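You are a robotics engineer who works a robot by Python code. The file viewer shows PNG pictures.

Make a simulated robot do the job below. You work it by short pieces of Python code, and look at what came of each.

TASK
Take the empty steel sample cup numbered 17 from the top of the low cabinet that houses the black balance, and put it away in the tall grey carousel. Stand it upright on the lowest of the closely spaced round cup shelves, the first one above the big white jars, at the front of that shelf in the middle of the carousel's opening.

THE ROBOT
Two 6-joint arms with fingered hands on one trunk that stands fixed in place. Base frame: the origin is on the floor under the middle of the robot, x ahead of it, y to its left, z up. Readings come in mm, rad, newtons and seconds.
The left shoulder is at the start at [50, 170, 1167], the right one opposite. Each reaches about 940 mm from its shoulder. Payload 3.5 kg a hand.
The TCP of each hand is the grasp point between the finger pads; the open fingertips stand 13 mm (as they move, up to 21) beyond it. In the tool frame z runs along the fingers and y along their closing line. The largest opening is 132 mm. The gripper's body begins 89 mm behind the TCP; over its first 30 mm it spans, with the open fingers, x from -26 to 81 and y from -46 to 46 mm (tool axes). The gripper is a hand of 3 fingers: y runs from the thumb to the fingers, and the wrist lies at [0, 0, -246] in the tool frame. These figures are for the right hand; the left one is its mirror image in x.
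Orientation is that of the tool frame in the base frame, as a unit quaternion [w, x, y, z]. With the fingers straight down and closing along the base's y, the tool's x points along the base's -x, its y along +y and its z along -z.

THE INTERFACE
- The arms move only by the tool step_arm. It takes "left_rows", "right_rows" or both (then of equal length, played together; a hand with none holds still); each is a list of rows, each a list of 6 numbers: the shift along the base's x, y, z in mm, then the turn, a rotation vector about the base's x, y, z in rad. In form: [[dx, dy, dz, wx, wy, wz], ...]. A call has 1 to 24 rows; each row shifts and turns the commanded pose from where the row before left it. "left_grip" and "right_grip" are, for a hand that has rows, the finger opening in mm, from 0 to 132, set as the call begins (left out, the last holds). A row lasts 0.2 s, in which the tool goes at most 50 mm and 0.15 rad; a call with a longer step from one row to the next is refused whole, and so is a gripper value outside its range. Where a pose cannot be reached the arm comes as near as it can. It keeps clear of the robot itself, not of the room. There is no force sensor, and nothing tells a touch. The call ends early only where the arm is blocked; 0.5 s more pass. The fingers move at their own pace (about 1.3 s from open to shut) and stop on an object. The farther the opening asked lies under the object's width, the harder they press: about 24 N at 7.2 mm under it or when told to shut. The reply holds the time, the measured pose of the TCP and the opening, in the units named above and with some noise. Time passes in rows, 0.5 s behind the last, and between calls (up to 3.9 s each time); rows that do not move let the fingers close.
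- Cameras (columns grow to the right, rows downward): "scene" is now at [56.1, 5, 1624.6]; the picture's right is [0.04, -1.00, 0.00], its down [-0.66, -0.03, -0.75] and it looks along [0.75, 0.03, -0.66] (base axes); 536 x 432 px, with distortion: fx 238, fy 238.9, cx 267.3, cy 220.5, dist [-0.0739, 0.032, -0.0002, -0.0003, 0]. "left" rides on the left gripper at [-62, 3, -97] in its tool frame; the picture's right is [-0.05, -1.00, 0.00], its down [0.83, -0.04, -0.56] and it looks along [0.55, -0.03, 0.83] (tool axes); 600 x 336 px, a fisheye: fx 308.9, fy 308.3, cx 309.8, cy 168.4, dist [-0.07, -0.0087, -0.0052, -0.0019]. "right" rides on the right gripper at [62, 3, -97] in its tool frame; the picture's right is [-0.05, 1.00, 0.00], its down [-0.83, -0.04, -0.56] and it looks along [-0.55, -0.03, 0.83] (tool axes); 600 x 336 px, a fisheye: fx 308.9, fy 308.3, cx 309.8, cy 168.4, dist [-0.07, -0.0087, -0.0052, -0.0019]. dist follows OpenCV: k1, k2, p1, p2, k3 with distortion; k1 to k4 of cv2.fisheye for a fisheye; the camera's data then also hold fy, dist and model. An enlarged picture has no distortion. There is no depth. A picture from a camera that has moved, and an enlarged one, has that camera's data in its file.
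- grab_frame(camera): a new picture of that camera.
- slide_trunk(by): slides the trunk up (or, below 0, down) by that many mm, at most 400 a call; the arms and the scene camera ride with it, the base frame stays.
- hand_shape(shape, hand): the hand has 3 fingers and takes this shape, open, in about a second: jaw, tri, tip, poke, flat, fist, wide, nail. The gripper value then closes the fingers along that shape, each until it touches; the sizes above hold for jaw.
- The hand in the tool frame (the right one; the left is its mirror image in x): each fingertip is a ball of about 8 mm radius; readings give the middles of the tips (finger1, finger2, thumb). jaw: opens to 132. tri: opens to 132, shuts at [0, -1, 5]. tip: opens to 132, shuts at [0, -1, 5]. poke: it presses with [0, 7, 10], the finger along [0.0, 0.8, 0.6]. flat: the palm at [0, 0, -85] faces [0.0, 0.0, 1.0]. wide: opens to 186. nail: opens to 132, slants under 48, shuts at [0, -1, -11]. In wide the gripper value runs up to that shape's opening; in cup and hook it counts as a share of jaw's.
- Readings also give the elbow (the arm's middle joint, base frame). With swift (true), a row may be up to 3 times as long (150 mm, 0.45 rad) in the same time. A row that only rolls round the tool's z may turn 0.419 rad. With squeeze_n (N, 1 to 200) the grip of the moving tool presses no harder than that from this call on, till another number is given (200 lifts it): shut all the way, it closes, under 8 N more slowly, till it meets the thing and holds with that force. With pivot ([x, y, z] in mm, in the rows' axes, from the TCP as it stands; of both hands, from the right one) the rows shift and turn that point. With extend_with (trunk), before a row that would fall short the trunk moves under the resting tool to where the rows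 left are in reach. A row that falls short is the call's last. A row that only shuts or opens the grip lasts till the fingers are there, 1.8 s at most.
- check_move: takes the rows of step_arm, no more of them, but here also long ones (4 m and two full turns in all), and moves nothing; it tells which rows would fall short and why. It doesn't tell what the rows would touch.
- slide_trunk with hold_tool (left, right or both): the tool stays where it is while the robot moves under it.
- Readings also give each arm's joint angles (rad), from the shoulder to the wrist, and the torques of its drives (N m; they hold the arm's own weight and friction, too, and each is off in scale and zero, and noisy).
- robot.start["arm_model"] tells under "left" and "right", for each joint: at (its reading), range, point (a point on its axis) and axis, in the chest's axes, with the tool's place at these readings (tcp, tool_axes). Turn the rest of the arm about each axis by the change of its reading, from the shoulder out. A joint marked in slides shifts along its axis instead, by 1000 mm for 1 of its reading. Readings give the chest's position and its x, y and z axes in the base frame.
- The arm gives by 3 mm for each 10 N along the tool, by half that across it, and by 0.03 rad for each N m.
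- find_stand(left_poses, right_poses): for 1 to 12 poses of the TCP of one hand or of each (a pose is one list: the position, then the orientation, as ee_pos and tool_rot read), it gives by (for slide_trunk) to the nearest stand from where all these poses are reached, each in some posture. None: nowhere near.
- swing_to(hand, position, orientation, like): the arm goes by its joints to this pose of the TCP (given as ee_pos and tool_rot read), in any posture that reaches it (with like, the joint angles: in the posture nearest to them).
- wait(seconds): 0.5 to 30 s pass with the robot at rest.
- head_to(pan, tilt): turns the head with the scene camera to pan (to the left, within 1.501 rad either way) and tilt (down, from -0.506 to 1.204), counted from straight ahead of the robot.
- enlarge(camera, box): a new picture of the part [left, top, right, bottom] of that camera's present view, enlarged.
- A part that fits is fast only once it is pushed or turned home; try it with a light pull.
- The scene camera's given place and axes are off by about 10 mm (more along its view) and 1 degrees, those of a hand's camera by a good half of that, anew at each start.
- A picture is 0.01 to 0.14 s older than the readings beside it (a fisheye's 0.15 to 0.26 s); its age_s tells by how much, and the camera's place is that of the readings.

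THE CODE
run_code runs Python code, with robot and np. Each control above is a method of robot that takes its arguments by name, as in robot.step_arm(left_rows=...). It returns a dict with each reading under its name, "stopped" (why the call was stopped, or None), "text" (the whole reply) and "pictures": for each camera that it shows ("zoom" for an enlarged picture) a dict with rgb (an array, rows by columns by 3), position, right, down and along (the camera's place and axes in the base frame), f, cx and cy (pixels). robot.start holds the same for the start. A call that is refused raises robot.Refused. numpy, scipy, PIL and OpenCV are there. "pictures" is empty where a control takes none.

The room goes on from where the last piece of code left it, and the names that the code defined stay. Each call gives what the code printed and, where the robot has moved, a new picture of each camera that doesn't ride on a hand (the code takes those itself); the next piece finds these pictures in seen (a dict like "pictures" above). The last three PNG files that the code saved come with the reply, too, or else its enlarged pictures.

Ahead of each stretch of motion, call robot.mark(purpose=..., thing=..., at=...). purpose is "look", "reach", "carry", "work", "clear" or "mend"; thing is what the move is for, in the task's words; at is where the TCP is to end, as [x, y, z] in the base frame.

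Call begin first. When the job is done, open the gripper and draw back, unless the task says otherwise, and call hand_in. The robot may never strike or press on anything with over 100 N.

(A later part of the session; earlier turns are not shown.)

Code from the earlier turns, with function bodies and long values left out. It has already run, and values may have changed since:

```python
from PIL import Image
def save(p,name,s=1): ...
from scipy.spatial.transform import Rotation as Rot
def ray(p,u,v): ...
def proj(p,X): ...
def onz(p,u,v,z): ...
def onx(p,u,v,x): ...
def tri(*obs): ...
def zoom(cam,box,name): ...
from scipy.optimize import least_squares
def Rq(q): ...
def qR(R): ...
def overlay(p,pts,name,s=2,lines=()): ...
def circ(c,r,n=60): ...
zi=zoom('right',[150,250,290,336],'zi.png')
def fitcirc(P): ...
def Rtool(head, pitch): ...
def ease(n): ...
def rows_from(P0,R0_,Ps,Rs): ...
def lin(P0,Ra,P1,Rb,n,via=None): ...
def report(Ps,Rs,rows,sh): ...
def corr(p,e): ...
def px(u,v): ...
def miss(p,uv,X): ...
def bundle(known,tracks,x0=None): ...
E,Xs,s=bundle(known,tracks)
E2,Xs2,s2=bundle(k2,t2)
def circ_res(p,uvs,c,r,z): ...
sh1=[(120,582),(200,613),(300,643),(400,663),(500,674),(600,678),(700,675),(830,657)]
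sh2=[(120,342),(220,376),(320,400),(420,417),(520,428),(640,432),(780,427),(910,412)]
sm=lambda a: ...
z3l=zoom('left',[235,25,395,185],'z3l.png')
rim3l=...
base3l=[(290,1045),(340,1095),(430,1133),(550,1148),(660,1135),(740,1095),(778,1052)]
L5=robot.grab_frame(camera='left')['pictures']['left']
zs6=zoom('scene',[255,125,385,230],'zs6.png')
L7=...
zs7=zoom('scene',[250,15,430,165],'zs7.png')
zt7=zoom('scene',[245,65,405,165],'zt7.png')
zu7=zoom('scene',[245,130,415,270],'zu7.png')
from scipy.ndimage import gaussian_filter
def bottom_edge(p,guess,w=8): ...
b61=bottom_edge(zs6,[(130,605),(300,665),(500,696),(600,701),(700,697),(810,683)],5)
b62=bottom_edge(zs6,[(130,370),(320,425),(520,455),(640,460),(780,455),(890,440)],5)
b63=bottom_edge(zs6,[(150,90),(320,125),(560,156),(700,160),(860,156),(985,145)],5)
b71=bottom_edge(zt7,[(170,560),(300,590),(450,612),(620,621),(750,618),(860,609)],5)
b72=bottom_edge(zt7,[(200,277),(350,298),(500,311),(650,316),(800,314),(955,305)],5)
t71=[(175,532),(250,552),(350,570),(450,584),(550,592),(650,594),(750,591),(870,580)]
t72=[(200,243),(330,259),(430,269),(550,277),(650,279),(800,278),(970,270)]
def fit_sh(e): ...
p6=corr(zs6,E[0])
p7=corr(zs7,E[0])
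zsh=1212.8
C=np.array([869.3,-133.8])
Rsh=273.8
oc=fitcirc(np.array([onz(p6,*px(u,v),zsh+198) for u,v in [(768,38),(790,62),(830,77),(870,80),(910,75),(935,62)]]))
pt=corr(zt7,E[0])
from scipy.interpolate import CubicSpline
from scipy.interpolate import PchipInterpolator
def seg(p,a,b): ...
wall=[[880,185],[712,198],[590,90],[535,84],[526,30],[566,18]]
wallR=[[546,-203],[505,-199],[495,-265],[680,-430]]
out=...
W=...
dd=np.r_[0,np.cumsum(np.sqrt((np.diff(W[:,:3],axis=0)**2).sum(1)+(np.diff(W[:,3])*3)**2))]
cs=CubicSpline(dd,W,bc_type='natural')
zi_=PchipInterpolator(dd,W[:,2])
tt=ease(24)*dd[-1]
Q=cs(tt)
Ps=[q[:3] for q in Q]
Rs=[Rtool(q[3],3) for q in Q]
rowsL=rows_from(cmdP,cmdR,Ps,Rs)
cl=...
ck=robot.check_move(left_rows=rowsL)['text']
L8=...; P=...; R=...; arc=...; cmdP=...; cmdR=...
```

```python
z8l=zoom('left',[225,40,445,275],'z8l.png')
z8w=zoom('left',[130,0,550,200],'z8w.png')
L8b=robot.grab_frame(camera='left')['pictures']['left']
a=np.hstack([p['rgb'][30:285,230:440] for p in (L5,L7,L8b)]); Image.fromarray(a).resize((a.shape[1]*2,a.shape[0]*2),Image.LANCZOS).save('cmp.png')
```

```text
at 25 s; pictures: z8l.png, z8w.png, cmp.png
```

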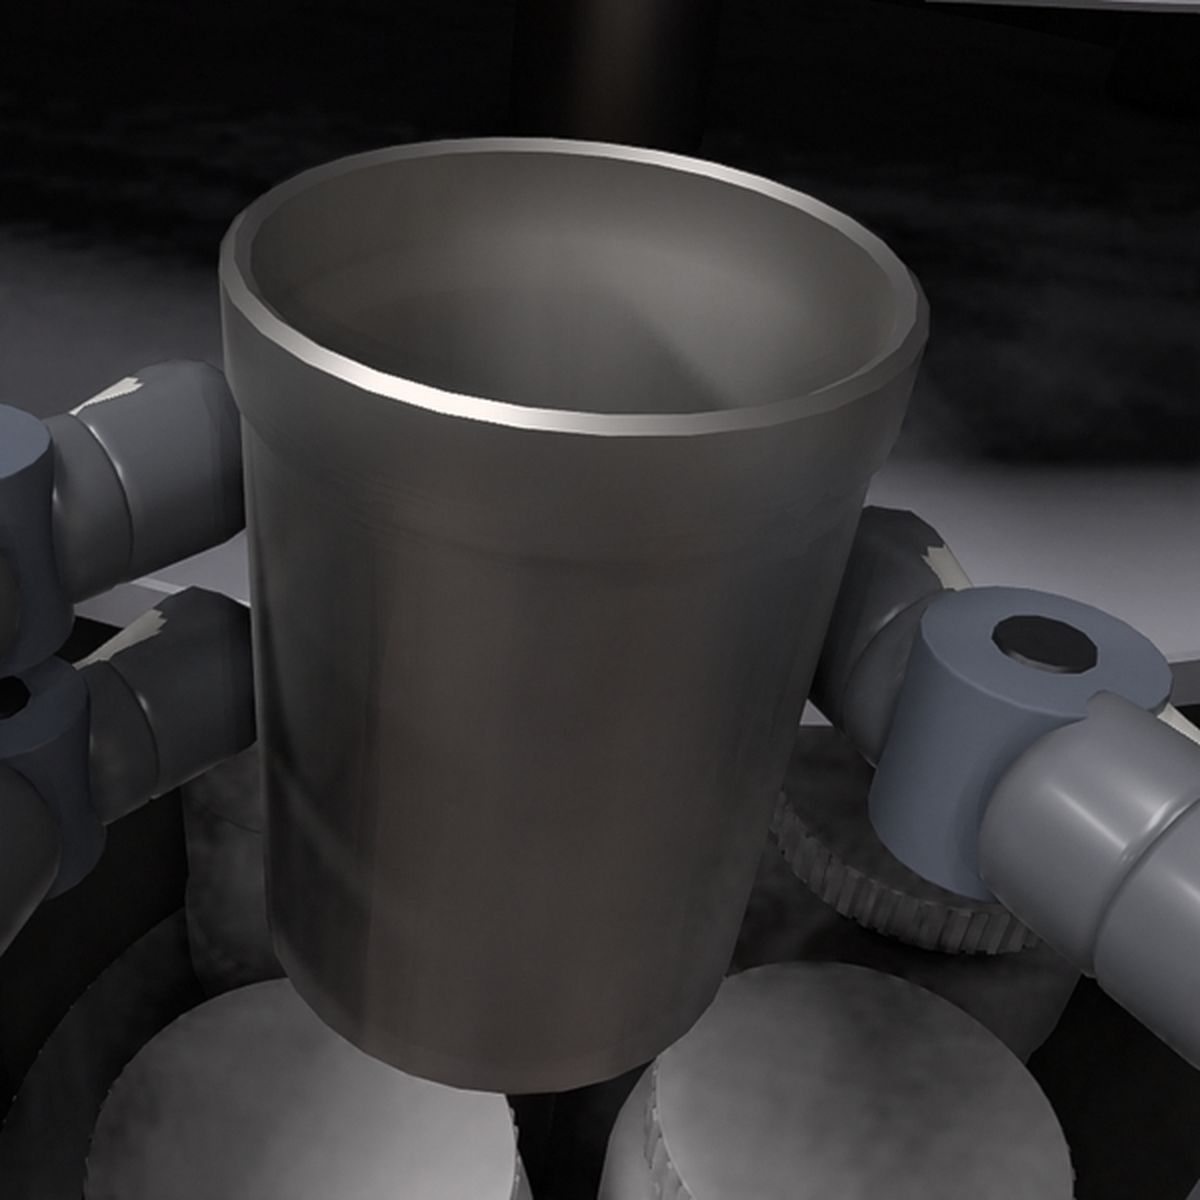

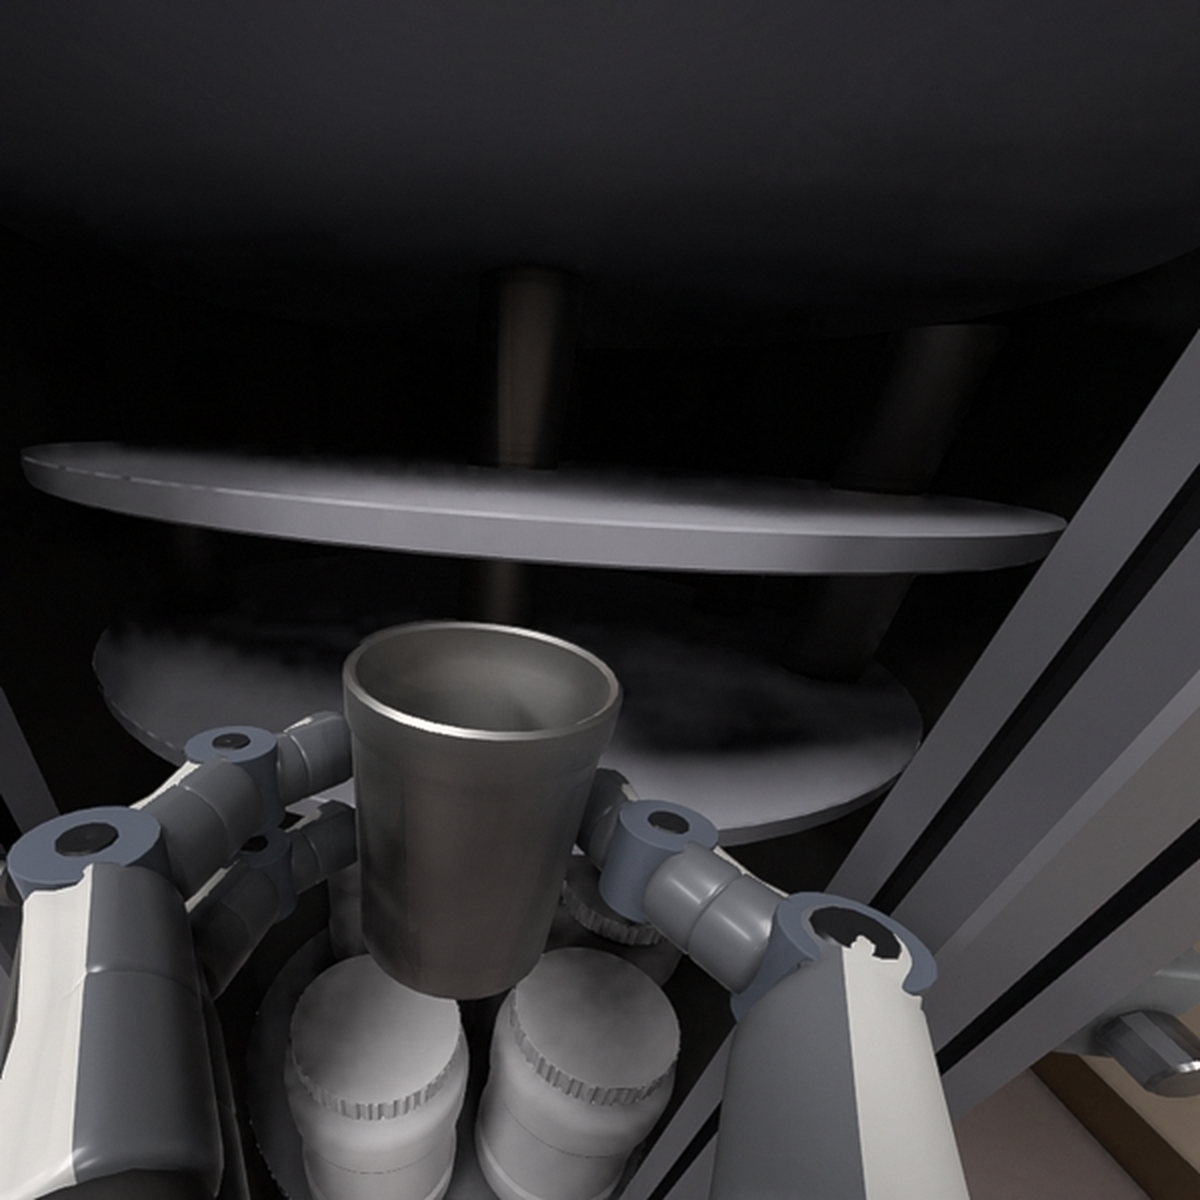

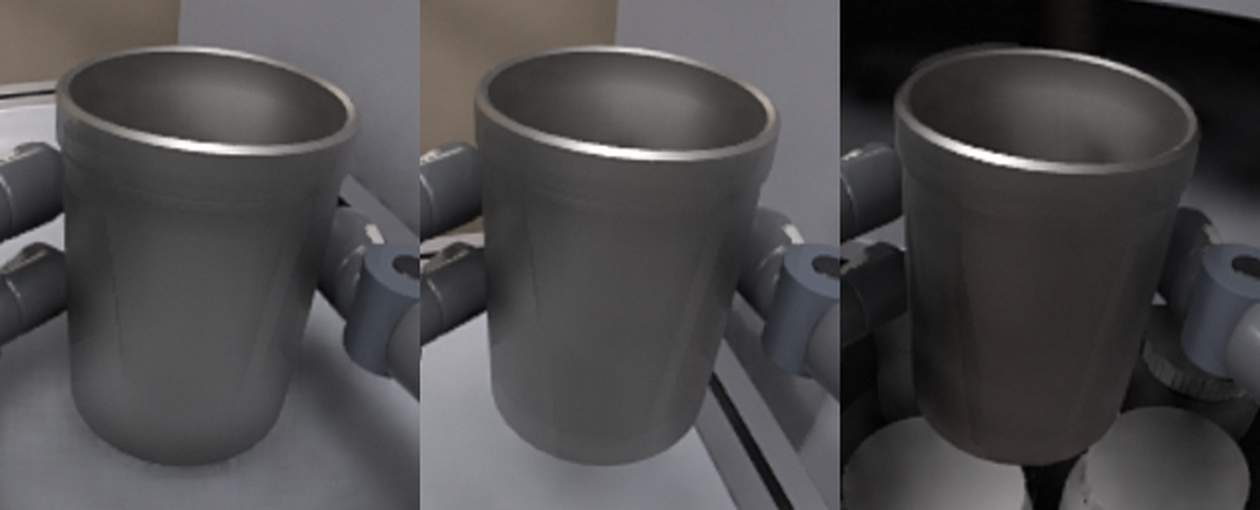

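```python
rim8=[(220,262),(238,215),(300,173),(400,146),(510,137),(630,144),(750,172),(860,225),(918,280),(930,320),(905,372),(830,412),(740,431),(640,436),(520,426),(400,397),(300,358),(245,315)]
base8=[(290,982),(335,1030),(400,1070),(465,1090),(530,1093),(600,1081),(660,1055),(700,1018)]
def cupres(p,rm,bs,b,ax,Rr,H,Rb):
    out=[]
    for uv,h,rr in ((rm,H,Rr),(bs,1.0,Rb)):
        c=b+h*ax
        for u,v in uv:
            o,d=ray(p,*px(u,v)); X=o+d*((c-o)@ax)/(d@ax); w=X-c; n=np.linalg.norm(w)
            tang=np.cross(ax,w/n); nn=np.cross(tang,d); nn/=np.linalg.norm(nn)
            out.append((n-rr)*abs(nn@(w/n)))
    return np.array(out)
pl=corr(z3l,E[1])
s=least_squares(lambda x:cupres(pl,rim3l,base3l,np.r_[x[:2],961.5],np.array([0,0,1.]),*x[2:]),[655,344,25.7,71,24.5]); print(s.x,s.fun.std()); dims=s.x[2:]
def axv(a,b): v=np.array([a,b,1.]);return v/np.linalg.norm(v)
def fitcup(p,rm,bs,b0):
    s=least_squares(lambda x:cupres(p,rm,bs,x[:3],axv(*x[3:]),*dims),np.r_[b0,0,0]); return s.x[:3],np.degrees(np.arctan(s.x[3:])),s.fun.std()
print('check upright',fitcup(pl,rim3l,base3l,[655,344,961]))
p8=corr(z8l,E[1]); b8,t8,sd=fitcup(p8,rim8,base8,[538,-95,1221]); print(b8,t8,sd,'TCP',P,'cam',R.inv().apply(z8l['position']-P))
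pw=corr(z8w,E[1])
def zat(p,uv):
    o,d=ray(p,*px(*uv)); a=d[:2]@d[:2]; w=o[:2]-C; b=w@d[:2]; t=(-b-np.sqrt(b*b-a*(w@w-Rsh**2)))/a; return (o+t*d).round(1)
print('upper bottom',[zat(pw,uv) for uv in [(200,526),(400,554),(600,567),(800,574)]])
print('upper top',[zat(pw,uv) for uv in [(230,493),(400,511),(600,524),(800,533)]])
print('lower top',[zat(pw,uv) for uv in [(730,829),(800,817),(860,795),(165,752)]],[zat(p8,uv) for uv in [(150,582),(1185,660)]])
print('posts',[onx(corr(L8,E[1]),*px(u,v),x).round(1) for u,v,x in [(108,200,527),(1130,300,507)]])
```

```text
[656.8514 344.5979  25.6031  70.9483  24.3609] 0.13575784733041968
check upright (array([656.934 , 344.4796, 961.5564]), array([-0.243 ,  0.2039]), np.float64(0.10940574589603892))
[ 538.1037  -96.5336 1220.5702] [-2.57   -0.4917] 0.12399788811647491 TCP [ 537.4  -95.3 1258.2] cam [-62.8892   3.6738 -98.0041]
upper bottom [array([ 622.8,  -14.5, 1299.7]), array([ 601.4,  -77.1, 1298.7]), array([ 595.5, -131.3, 1299.3]), array([ 601.1, -188.7, 1299.4])]
upper top [array([ 617.1,  -27.3, 1309.3]), array([ 601.4,  -77. , 1309. ]), array([ 595.5, -128.9, 1309.3]), array([ 600.1, -183.6, 1309.4])]
lower top [array([ 605.2, -205.9, 1208.4]), array([ 617.1, -240.3, 1207.6]), array([ 635.9, -276.9, 1208.2]), array([ 652.5,   33.5, 1202.9])] [array([ 610.6,  -44.2, 1209.9]), array([ 604.4, -203. , 1208.9])]
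posts [array([ 527. ,   25.8, 1291.4]), array([ 507. , -184.9, 1289.2])]
at 25 s; pictures: none, as the robot has not moved
```

```python
RP=Rot.from_euler('x',-0.5,degrees=True)*Rtool(0,5.4)
PI=np.array([642.5,-96.5,1256.]); PD=PI-[0,0,9]
ss=ease(9); rv=(RP*cmdR.inv()).as_rotvec()
Ps=[cmdP+(PI-cmdP)*a for a in ss]; Rs=[Rot.from_rotvec(rv*sm(a/0.45))*cmdR for a in ss]
Ps+=[PI-[0,0,k] for k in (2.5,6,8,9)]; Rs+=[RP]*4
rowsL=rows_from(cmdP,cmdR,Ps,Rs); report(Ps,Rs,rowsL,[50,170,966])
ck=robot.check_move(left_rows=rowsL)['text']; print(ck)
if 'every row is in reach' in ck:
    robot.mark(purpose='carry',thing='steel sample cup 17',at=PD.tolist())
    r=robot.step_arm(left_rows=rowsL); print(r['text'][:420],r['stopped'])
    cmdP,cmdR=Ps[-1],Rs[-1]; st9=r
    P=np.array(r['left_ee_pos']);R=Rq(r['left_tool_rot']); print(cmdP,np.degrees((R*cmdR.inv()).as_rotvec()))
    L9=robot.grab_frame(camera='left')['pictures']['left']
    overlay(corr(L9,E[1]),[],'l9.png',lines=[arc(1209.5),arc(1299.3),arc(1309.3)])
    z9l=zoom('left',[190,110,480,336],'z9l.png')
    z9s=zoom('scene',[250,50,430,195],'z9s.png')
```

```text
[ 544.  -92. 1257.] wrist [ 299.  -92. 1270.] L 473 el 40 bend 61 step 6 0.002
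[ 555.  -93. 1257.] wrist [ 309.  -93. 1273.] L 480 el 40 bend 60 step 10 0.01
[ 568.  -93. 1257.] wrist [ 323.  -93. 1277.] L 490 el 39 bend 60 step 13 0.017
[ 583.  -94. 1257.] wrist [ 338.  -94. 1280.] L 501 el 39 bend 59 step 15 0.013
[ 598.  -95. 1256.] wrist [ 353.  -94. 1280.] L 510 el 38 bend 58 step 15 0.0
[ 613.  -95. 1256.] wrist [ 368.  -95. 1279.] L 519 el 37 bend 56 step 15 0.0
[ 626.  -96. 1256.] wrist [ 381.  -96. 1279.] L 527 el 36 bend 55 step 13 0.0
[ 636.  -96. 1256.] wrist [ 391.  -96. 1279.] L 534 el 36 bend 54 step 10 0.0
[ 642.  -96. 1256.] wrist [ 398.  -96. 1279.] L 538 el 36 bend 54 step 6 0.0
[ 642.  -96. 1254.] wrist [ 398.  -96. 1277.] L 537 el 35 bend 54 step 2 0.0
[ 642.  -96. 1250.] wrist [ 398.  -96. 1273.] L 535 el 35 bend 54 step 4 0.0
[ 642.  -96. 1248.] wrist [ 398.  -96. 1271.] L 534 el 35 bend 53 step 2 0.0
[ 642.  -96. 1247.] wrist [ 398.  -96. 1270.] L 533 el 35 bend 53 step 1 0.0
every row is in reach
left fingertips at the last pose, as now bent (base frame): [[648.0, -69.0, 1260.0], [646.0, -70.0, 1236.0], [646.0, -130.0, 1249.0]]
time: 28.0
left_ee_pos: [643.1, -97.5, 1251.4]
left_tool_rot: [0.674, -0.004, 0.739, -0.004]
left_width: 45.0
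left_shape: jaw
left_fingertips: [[-12.3, 29.2, 4.8], [11.7, 27.2, 5.3], [0.3, -32.5, 3.8]]
left_joint angles: [-0.658, 2.185, 0.0, 0.115, -0.853, -0.935, 2.25]
left_joint torques: [-0.48, 5.75, -0.08, 9.83, -0.01, -0.4, 0.09]
left_elbow: [332.5, -47.8, 1214.9]
right_ee_pos: [402.3, -342.6, 878.7]
right_tool_ None
[ 642.5  -96.5 1247. ] [-0.1474 -0.1322  0.0311]
at 28 s; pictures: scene, l9.png, z9l.png, z9s.png
```

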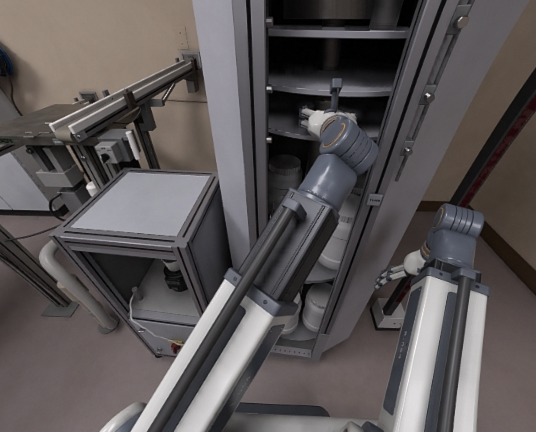

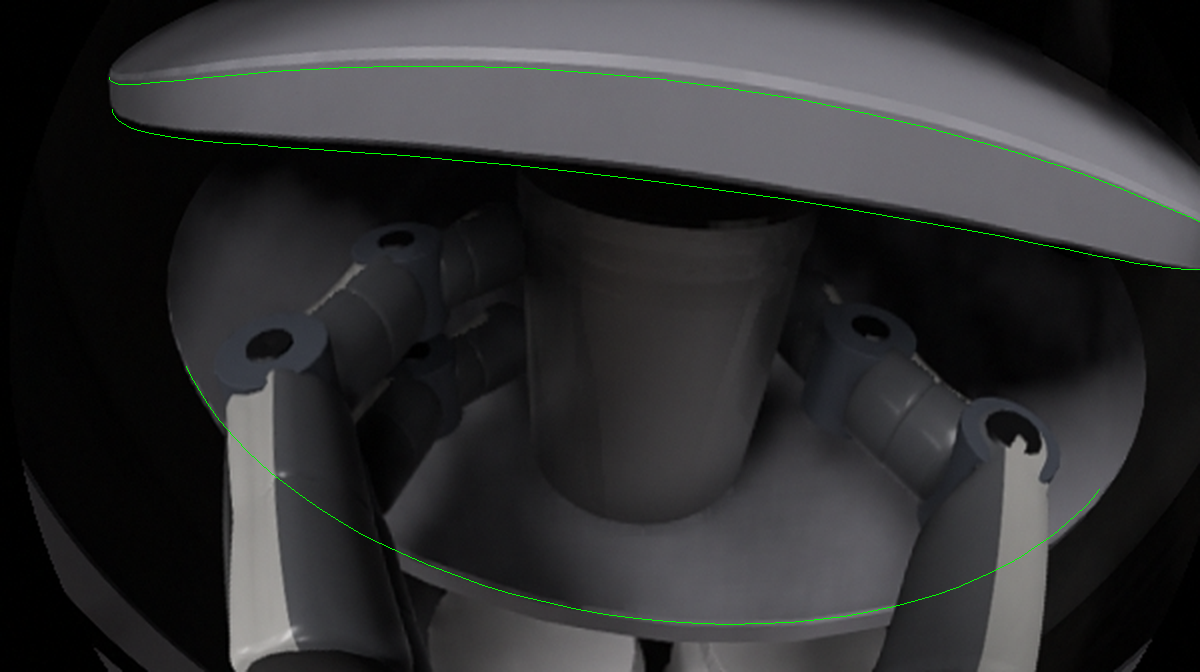

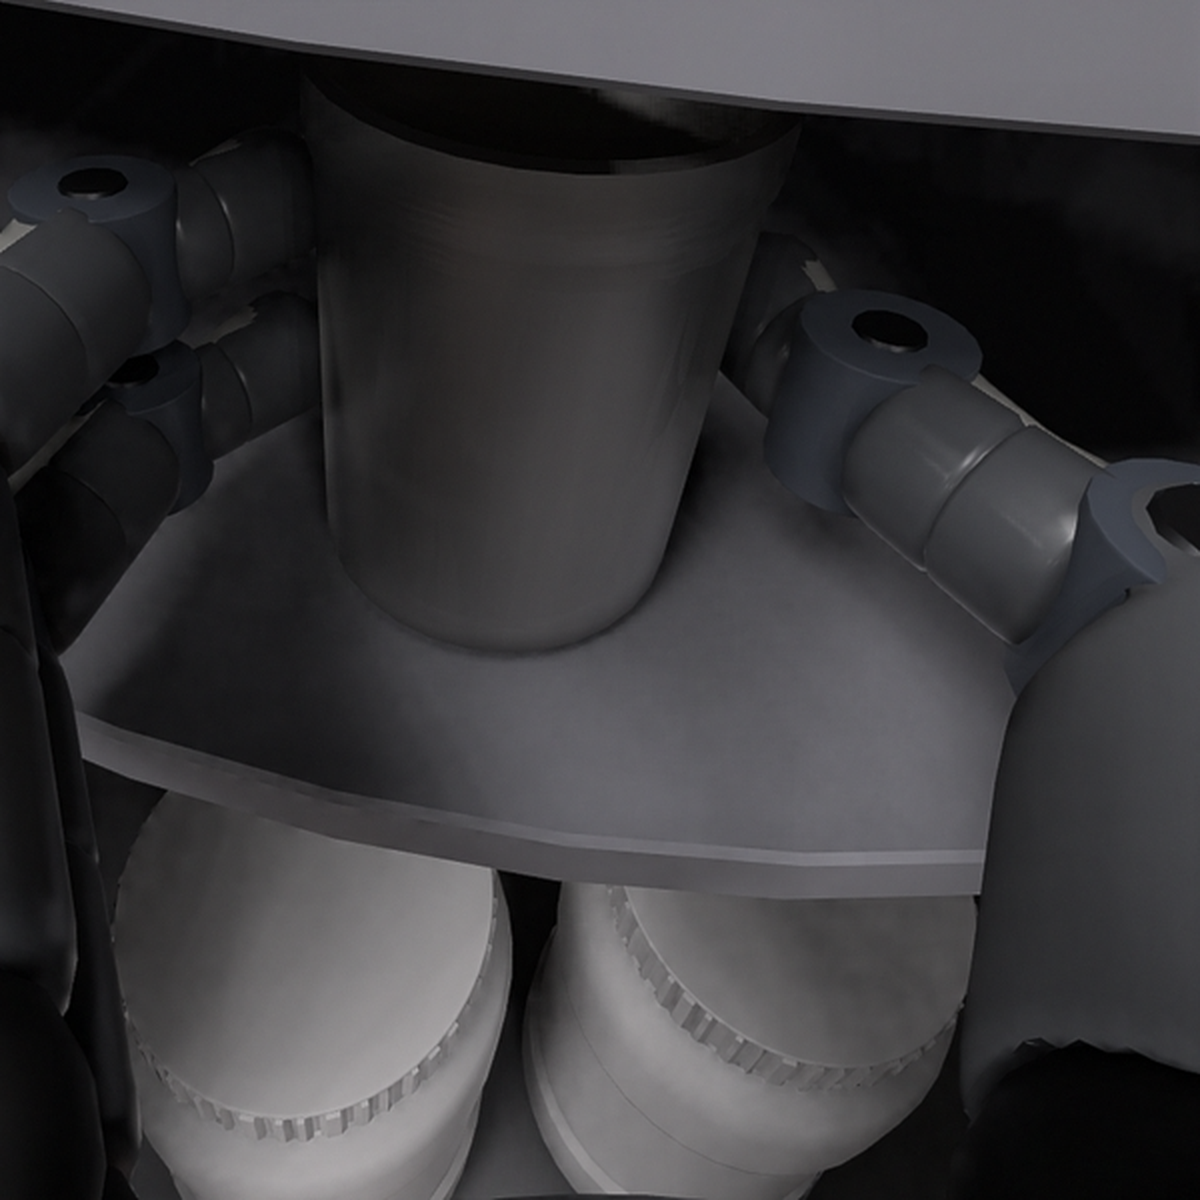

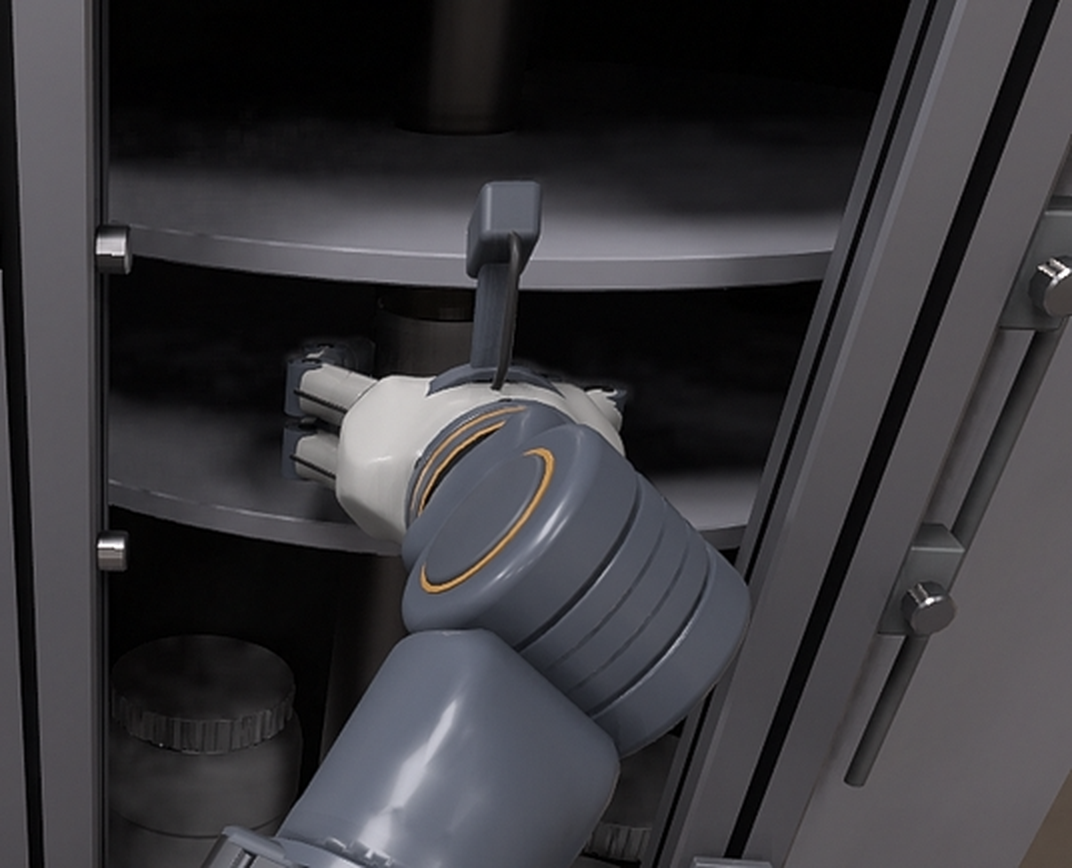

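```python
rim9=[(305,85),(345,115),(420,148),(520,170),(610,175),(700,168),(770,145)]
base9=[(345,572),(385,612),(440,643),(510,655),(570,647),(620,620),(650,588)]
p9=corr(z9l,E[1]); b9,t9,sd=fitcup(p9,rim9,base9,[642,-98,1213]); print(b9,t9,sd,'from edge',Rsh-np.linalg.norm(b9[:2]-C))
PB=np.array([480,-94,1254.])
Ps,Rs=lin(cmdP,cmdR,PB,cmdR,11,via=[590,-96.5,1254]); rowsB=rows_from(cmdP,cmdR,Ps,Rs); report(Ps,Rs,rowsB,[50,170,966])
print(robot.check_move(left_rows=rowsB)['text'])
```

```text
[ 639.8638 -101.7586 1216.9658] [-2.1746  0.455 ] 0.08634664093549033 from edge 42.13730788847104
[ 637.  -96. 1248.] wrist [ 393.  -96. 1271.] L 530 el 35 bend 54 step 5 0.0
[ 629.  -96. 1249.] wrist [ 384.  -96. 1272.] L 525 el 36 bend 55 step 8 0.0
[ 617.  -96. 1250.] wrist [ 372.  -96. 1273.] L 519 el 36 bend 56 step 12 0.0
[ 603.  -96. 1251.] wrist [ 358.  -96. 1274.] L 510 el 37 bend 57 step 15 0.0
[ 585.  -96. 1252.] wrist [ 340.  -96. 1275.] L 500 el 38 bend 59 step 17 0.0
[ 566.  -96. 1253.] wrist [ 321.  -96. 1276.] L 490 el 39 bend 61 step 20 0.0
[ 545.  -95. 1253.] wrist [ 300.  -95. 1276.] L 479 el 40 bend 63 step 21 0.0
[ 524.  -95. 1254.] wrist [ 280.  -95. 1277.] L 468 el 42 bend 65 step 21 0.0
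[ 506.  -95. 1254.] wrist [ 261.  -94. 1277.] L 459 el 43 bend 67 step 19 0.0
[ 490.  -94. 1254.] wrist [ 245.  -94. 1277.] L 452 el 43 bend 69 step 15 0.0
[ 480.  -94. 1254.] wrist [ 235.  -94. 1277.] L 448 el 44 bend 70 step 10 0.0
every row is in reach
left fingertips at the last pose, as now bent (base frame): [[486.0, -67.0, 1267.0], [484.0, -68.0, 1243.0], [484.0, -128.0, 1256.0]]
at 28 s; pictures: scene
```

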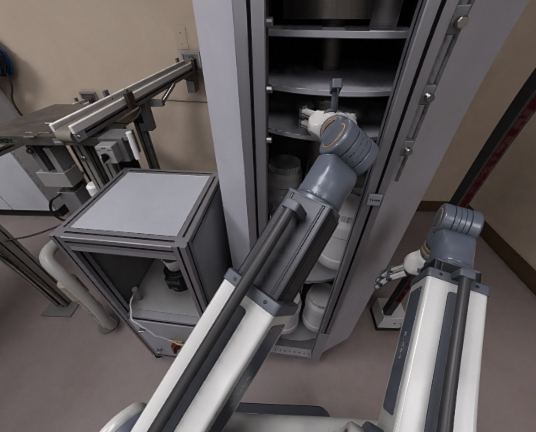

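```python
robot.mark(purpose='clear',thing='steel sample cup 17',at=PB.tolist())
r=robot.step_arm(left_rows=[[0]*6],left_grip=85); print(r['text'][:420],r['stopped'])
L10=robot.grab_frame(camera='left')['pictures']['left']
Image.fromarray((255*(L10['rgb']/255.)**0.6).astype(np.uint8)).resize((1200,672),Image.LANCZOS).save('l10.png')
```

```text
time: 29.4
left_ee_pos: [641.6, -98.6, 1249.3]
left_tool_rot: [0.673, -0.005, 0.739, -0.004]
left_width: 82.1
left_shape: jaw
left_fingertips: [[-12.1, 50.2, 4.7], [11.4, 49.2, 5.5], [0.6, -50.4, 3.4]]
left_joint angles: [-0.656, 2.183, 0.0, 0.115, -0.853, -0.939, 2.253]
left_joint torques: [-0.53, 9.24, 0.02, 13.37, -0.55, 0.58, -0.01]
left_elbow: [330.6, -45.4, 1215.1]
right_ee_pos: [402.4, -342.6, 878.7]
right_too None
at 29 s; pictures: scene, l10.png
```

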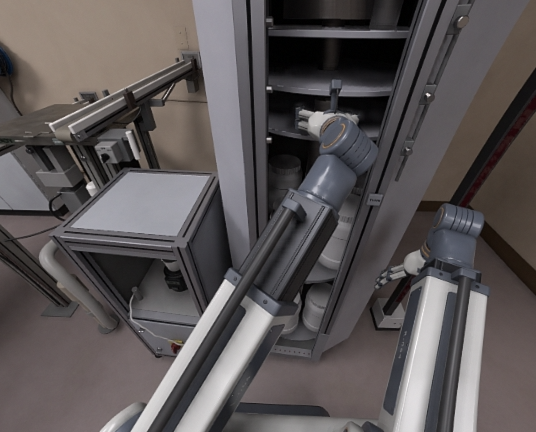

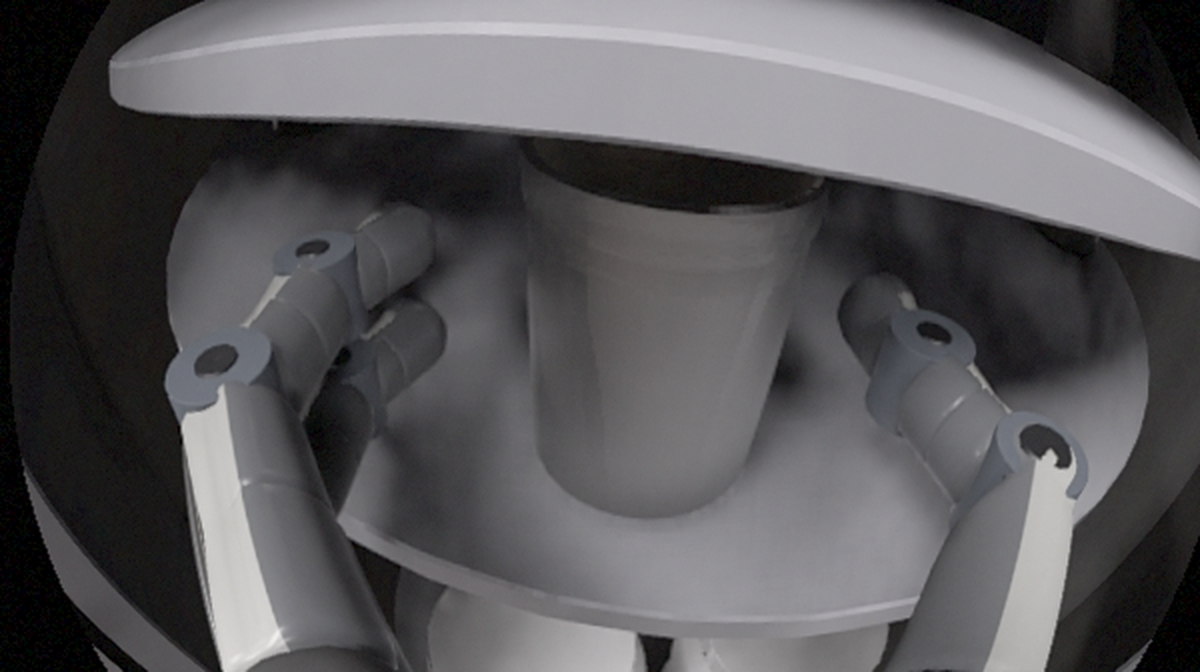

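```python
r=robot.step_arm(left_rows=rowsB); print(r['text'][:420],r['stopped'])
cmdP=PB
L11=robot.grab_frame(camera='left')['pictures']['left']
Image.fromarray((255*(L11['rgb']/255.)**0.7).astype(np.uint8)).resize((1200,672),Image.LANCZOS).save('l11.png')
z11l=zoom('left',[255,35,395,175],'z11l.png')
Image.fromarray((255*(z11l['rgb']/255.)**0.6).astype(np.uint8)).resize((1200,1200),Image.LANCZOS).save('z11l.png')
z11s=zoom('scene',[250,50,430,195],'z11s.png')
```

```text
time: 32.0
left_ee_pos: [480.7, -95.5, 1255.1]
left_tool_rot: [0.673, -0.005, 0.739, -0.004]
left_width: 82.1
left_shape: jaw
left_fingertips: [[-12.1, 50.2, 4.7], [11.4, 49.2, 5.5], [0.6, -50.4, 3.4]]
left_joint angles: [-0.965, 2.342, 0.0, 0.03, -1.054, -1.223, 2.262]
left_joint torques: [-0.69, 6.59, -0.07, 16.89, -0.7, 0.51, -0.04]
left_elbow: [191.6, -35.2, 1212.3]
right_ee_pos: [402.2, -342.6, 878.8]
right_tool None
at 32 s; pictures: scene, l11.png, z11l.png, z11s.png
```

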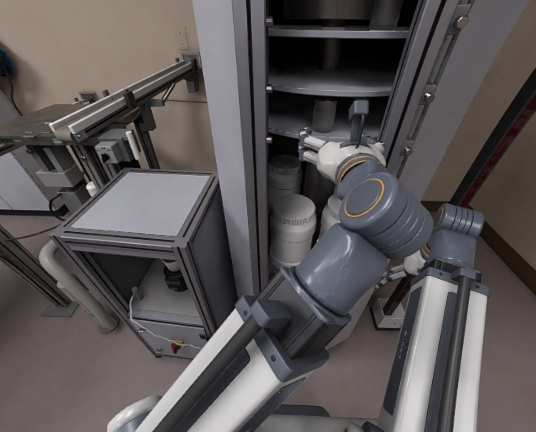

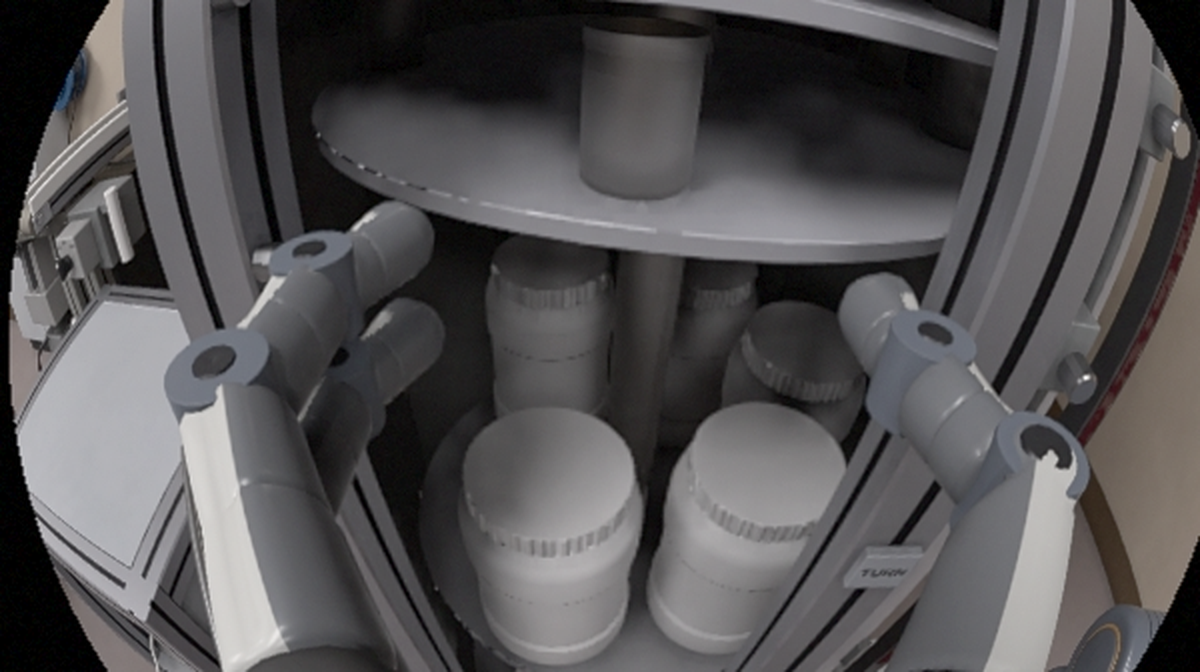

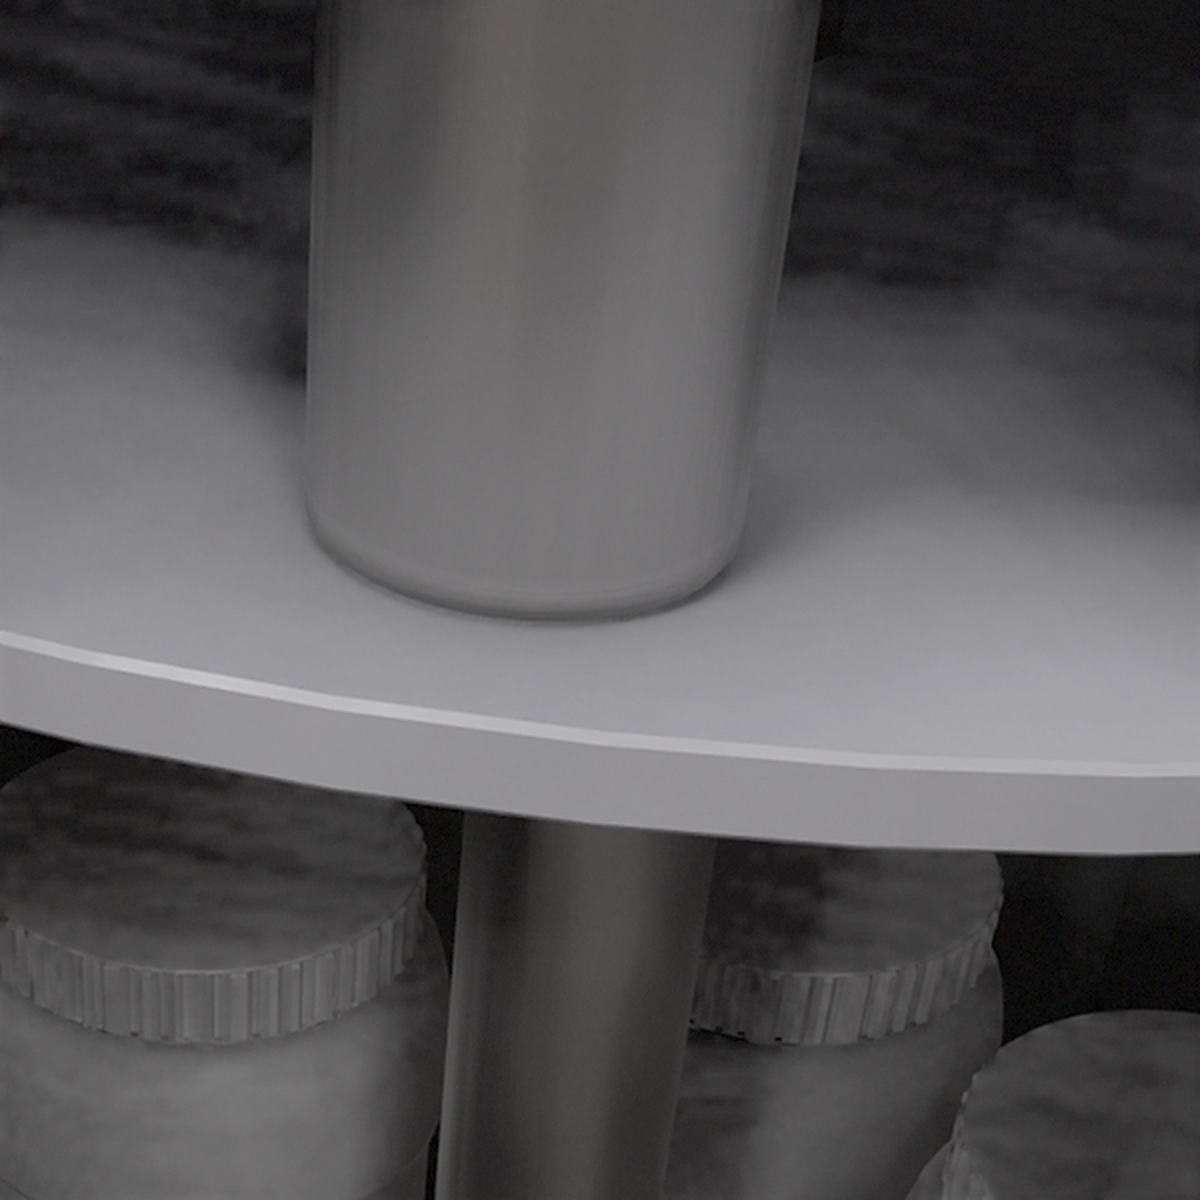

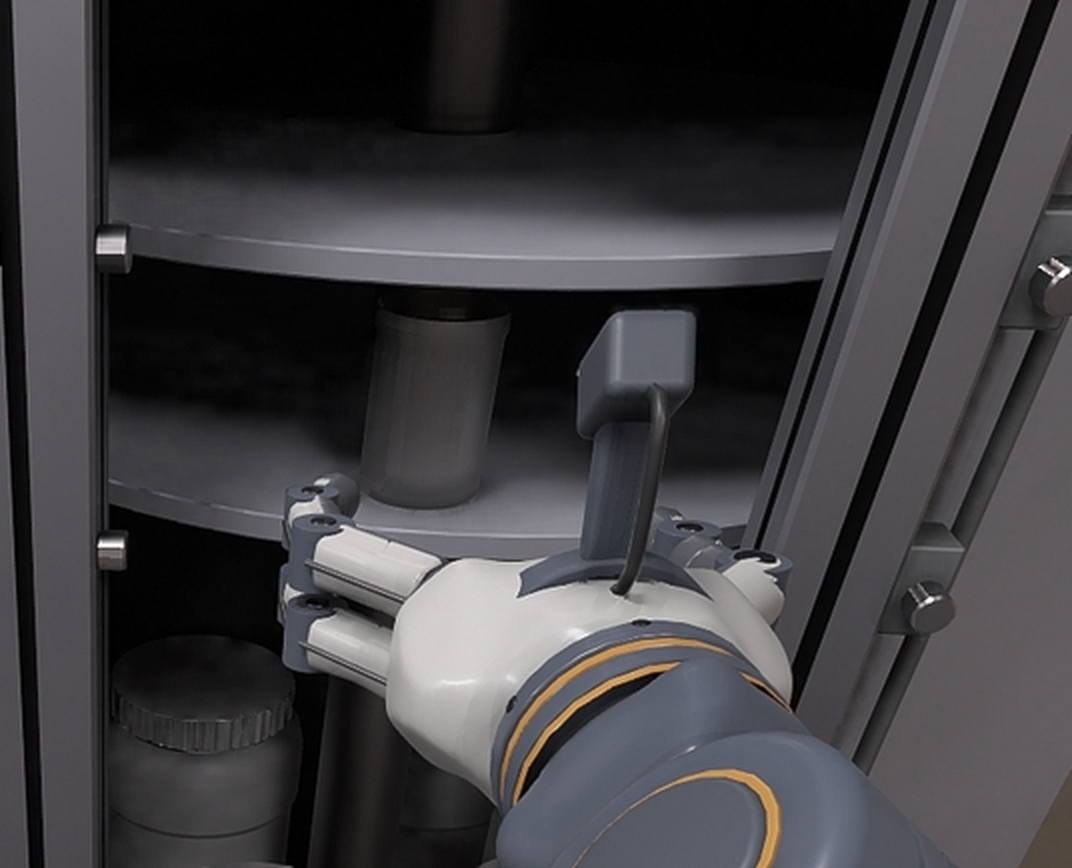

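```python
p=corr(z11l,E[1]); bs=[(325,555),(380,592),(460,616),(550,624),(640,616),(700,594),(730,566)]
c1=fitcirc(np.array([onz(p,*px(u,v),1212) for u,v in bs])); print(c1)
p=corr(z11s,E[0]); c2=fitcirc(np.array([onz(p,*px(u,v),1213.5) for u,v in [(362,487),(385,503),(420,509),(455,505),(477,492)]])); print(c2)
mid=np.array([517,-85.]); nrm=np.array([0.996,-0.088])
for c in (c1[0],c2[0]): print('from edge',round(Rsh-np.linalg.norm(c-C),1),'off middle',round(float(np.cross(nrm,c-mid)),1))
```

```text
(array([636.5, -99.4]), np.float64(24.4), np.float64(0.08))
(array([ 644. , -101.2]), np.float64(24.0), np.float64(0.48))
from edge 38.5 off middle -3.8
from edge 46.2 off middle -5.0
at 32 s; pictures: none, as the robot has not moved
```

Request:
hand_in()

```text
Handed in.
```

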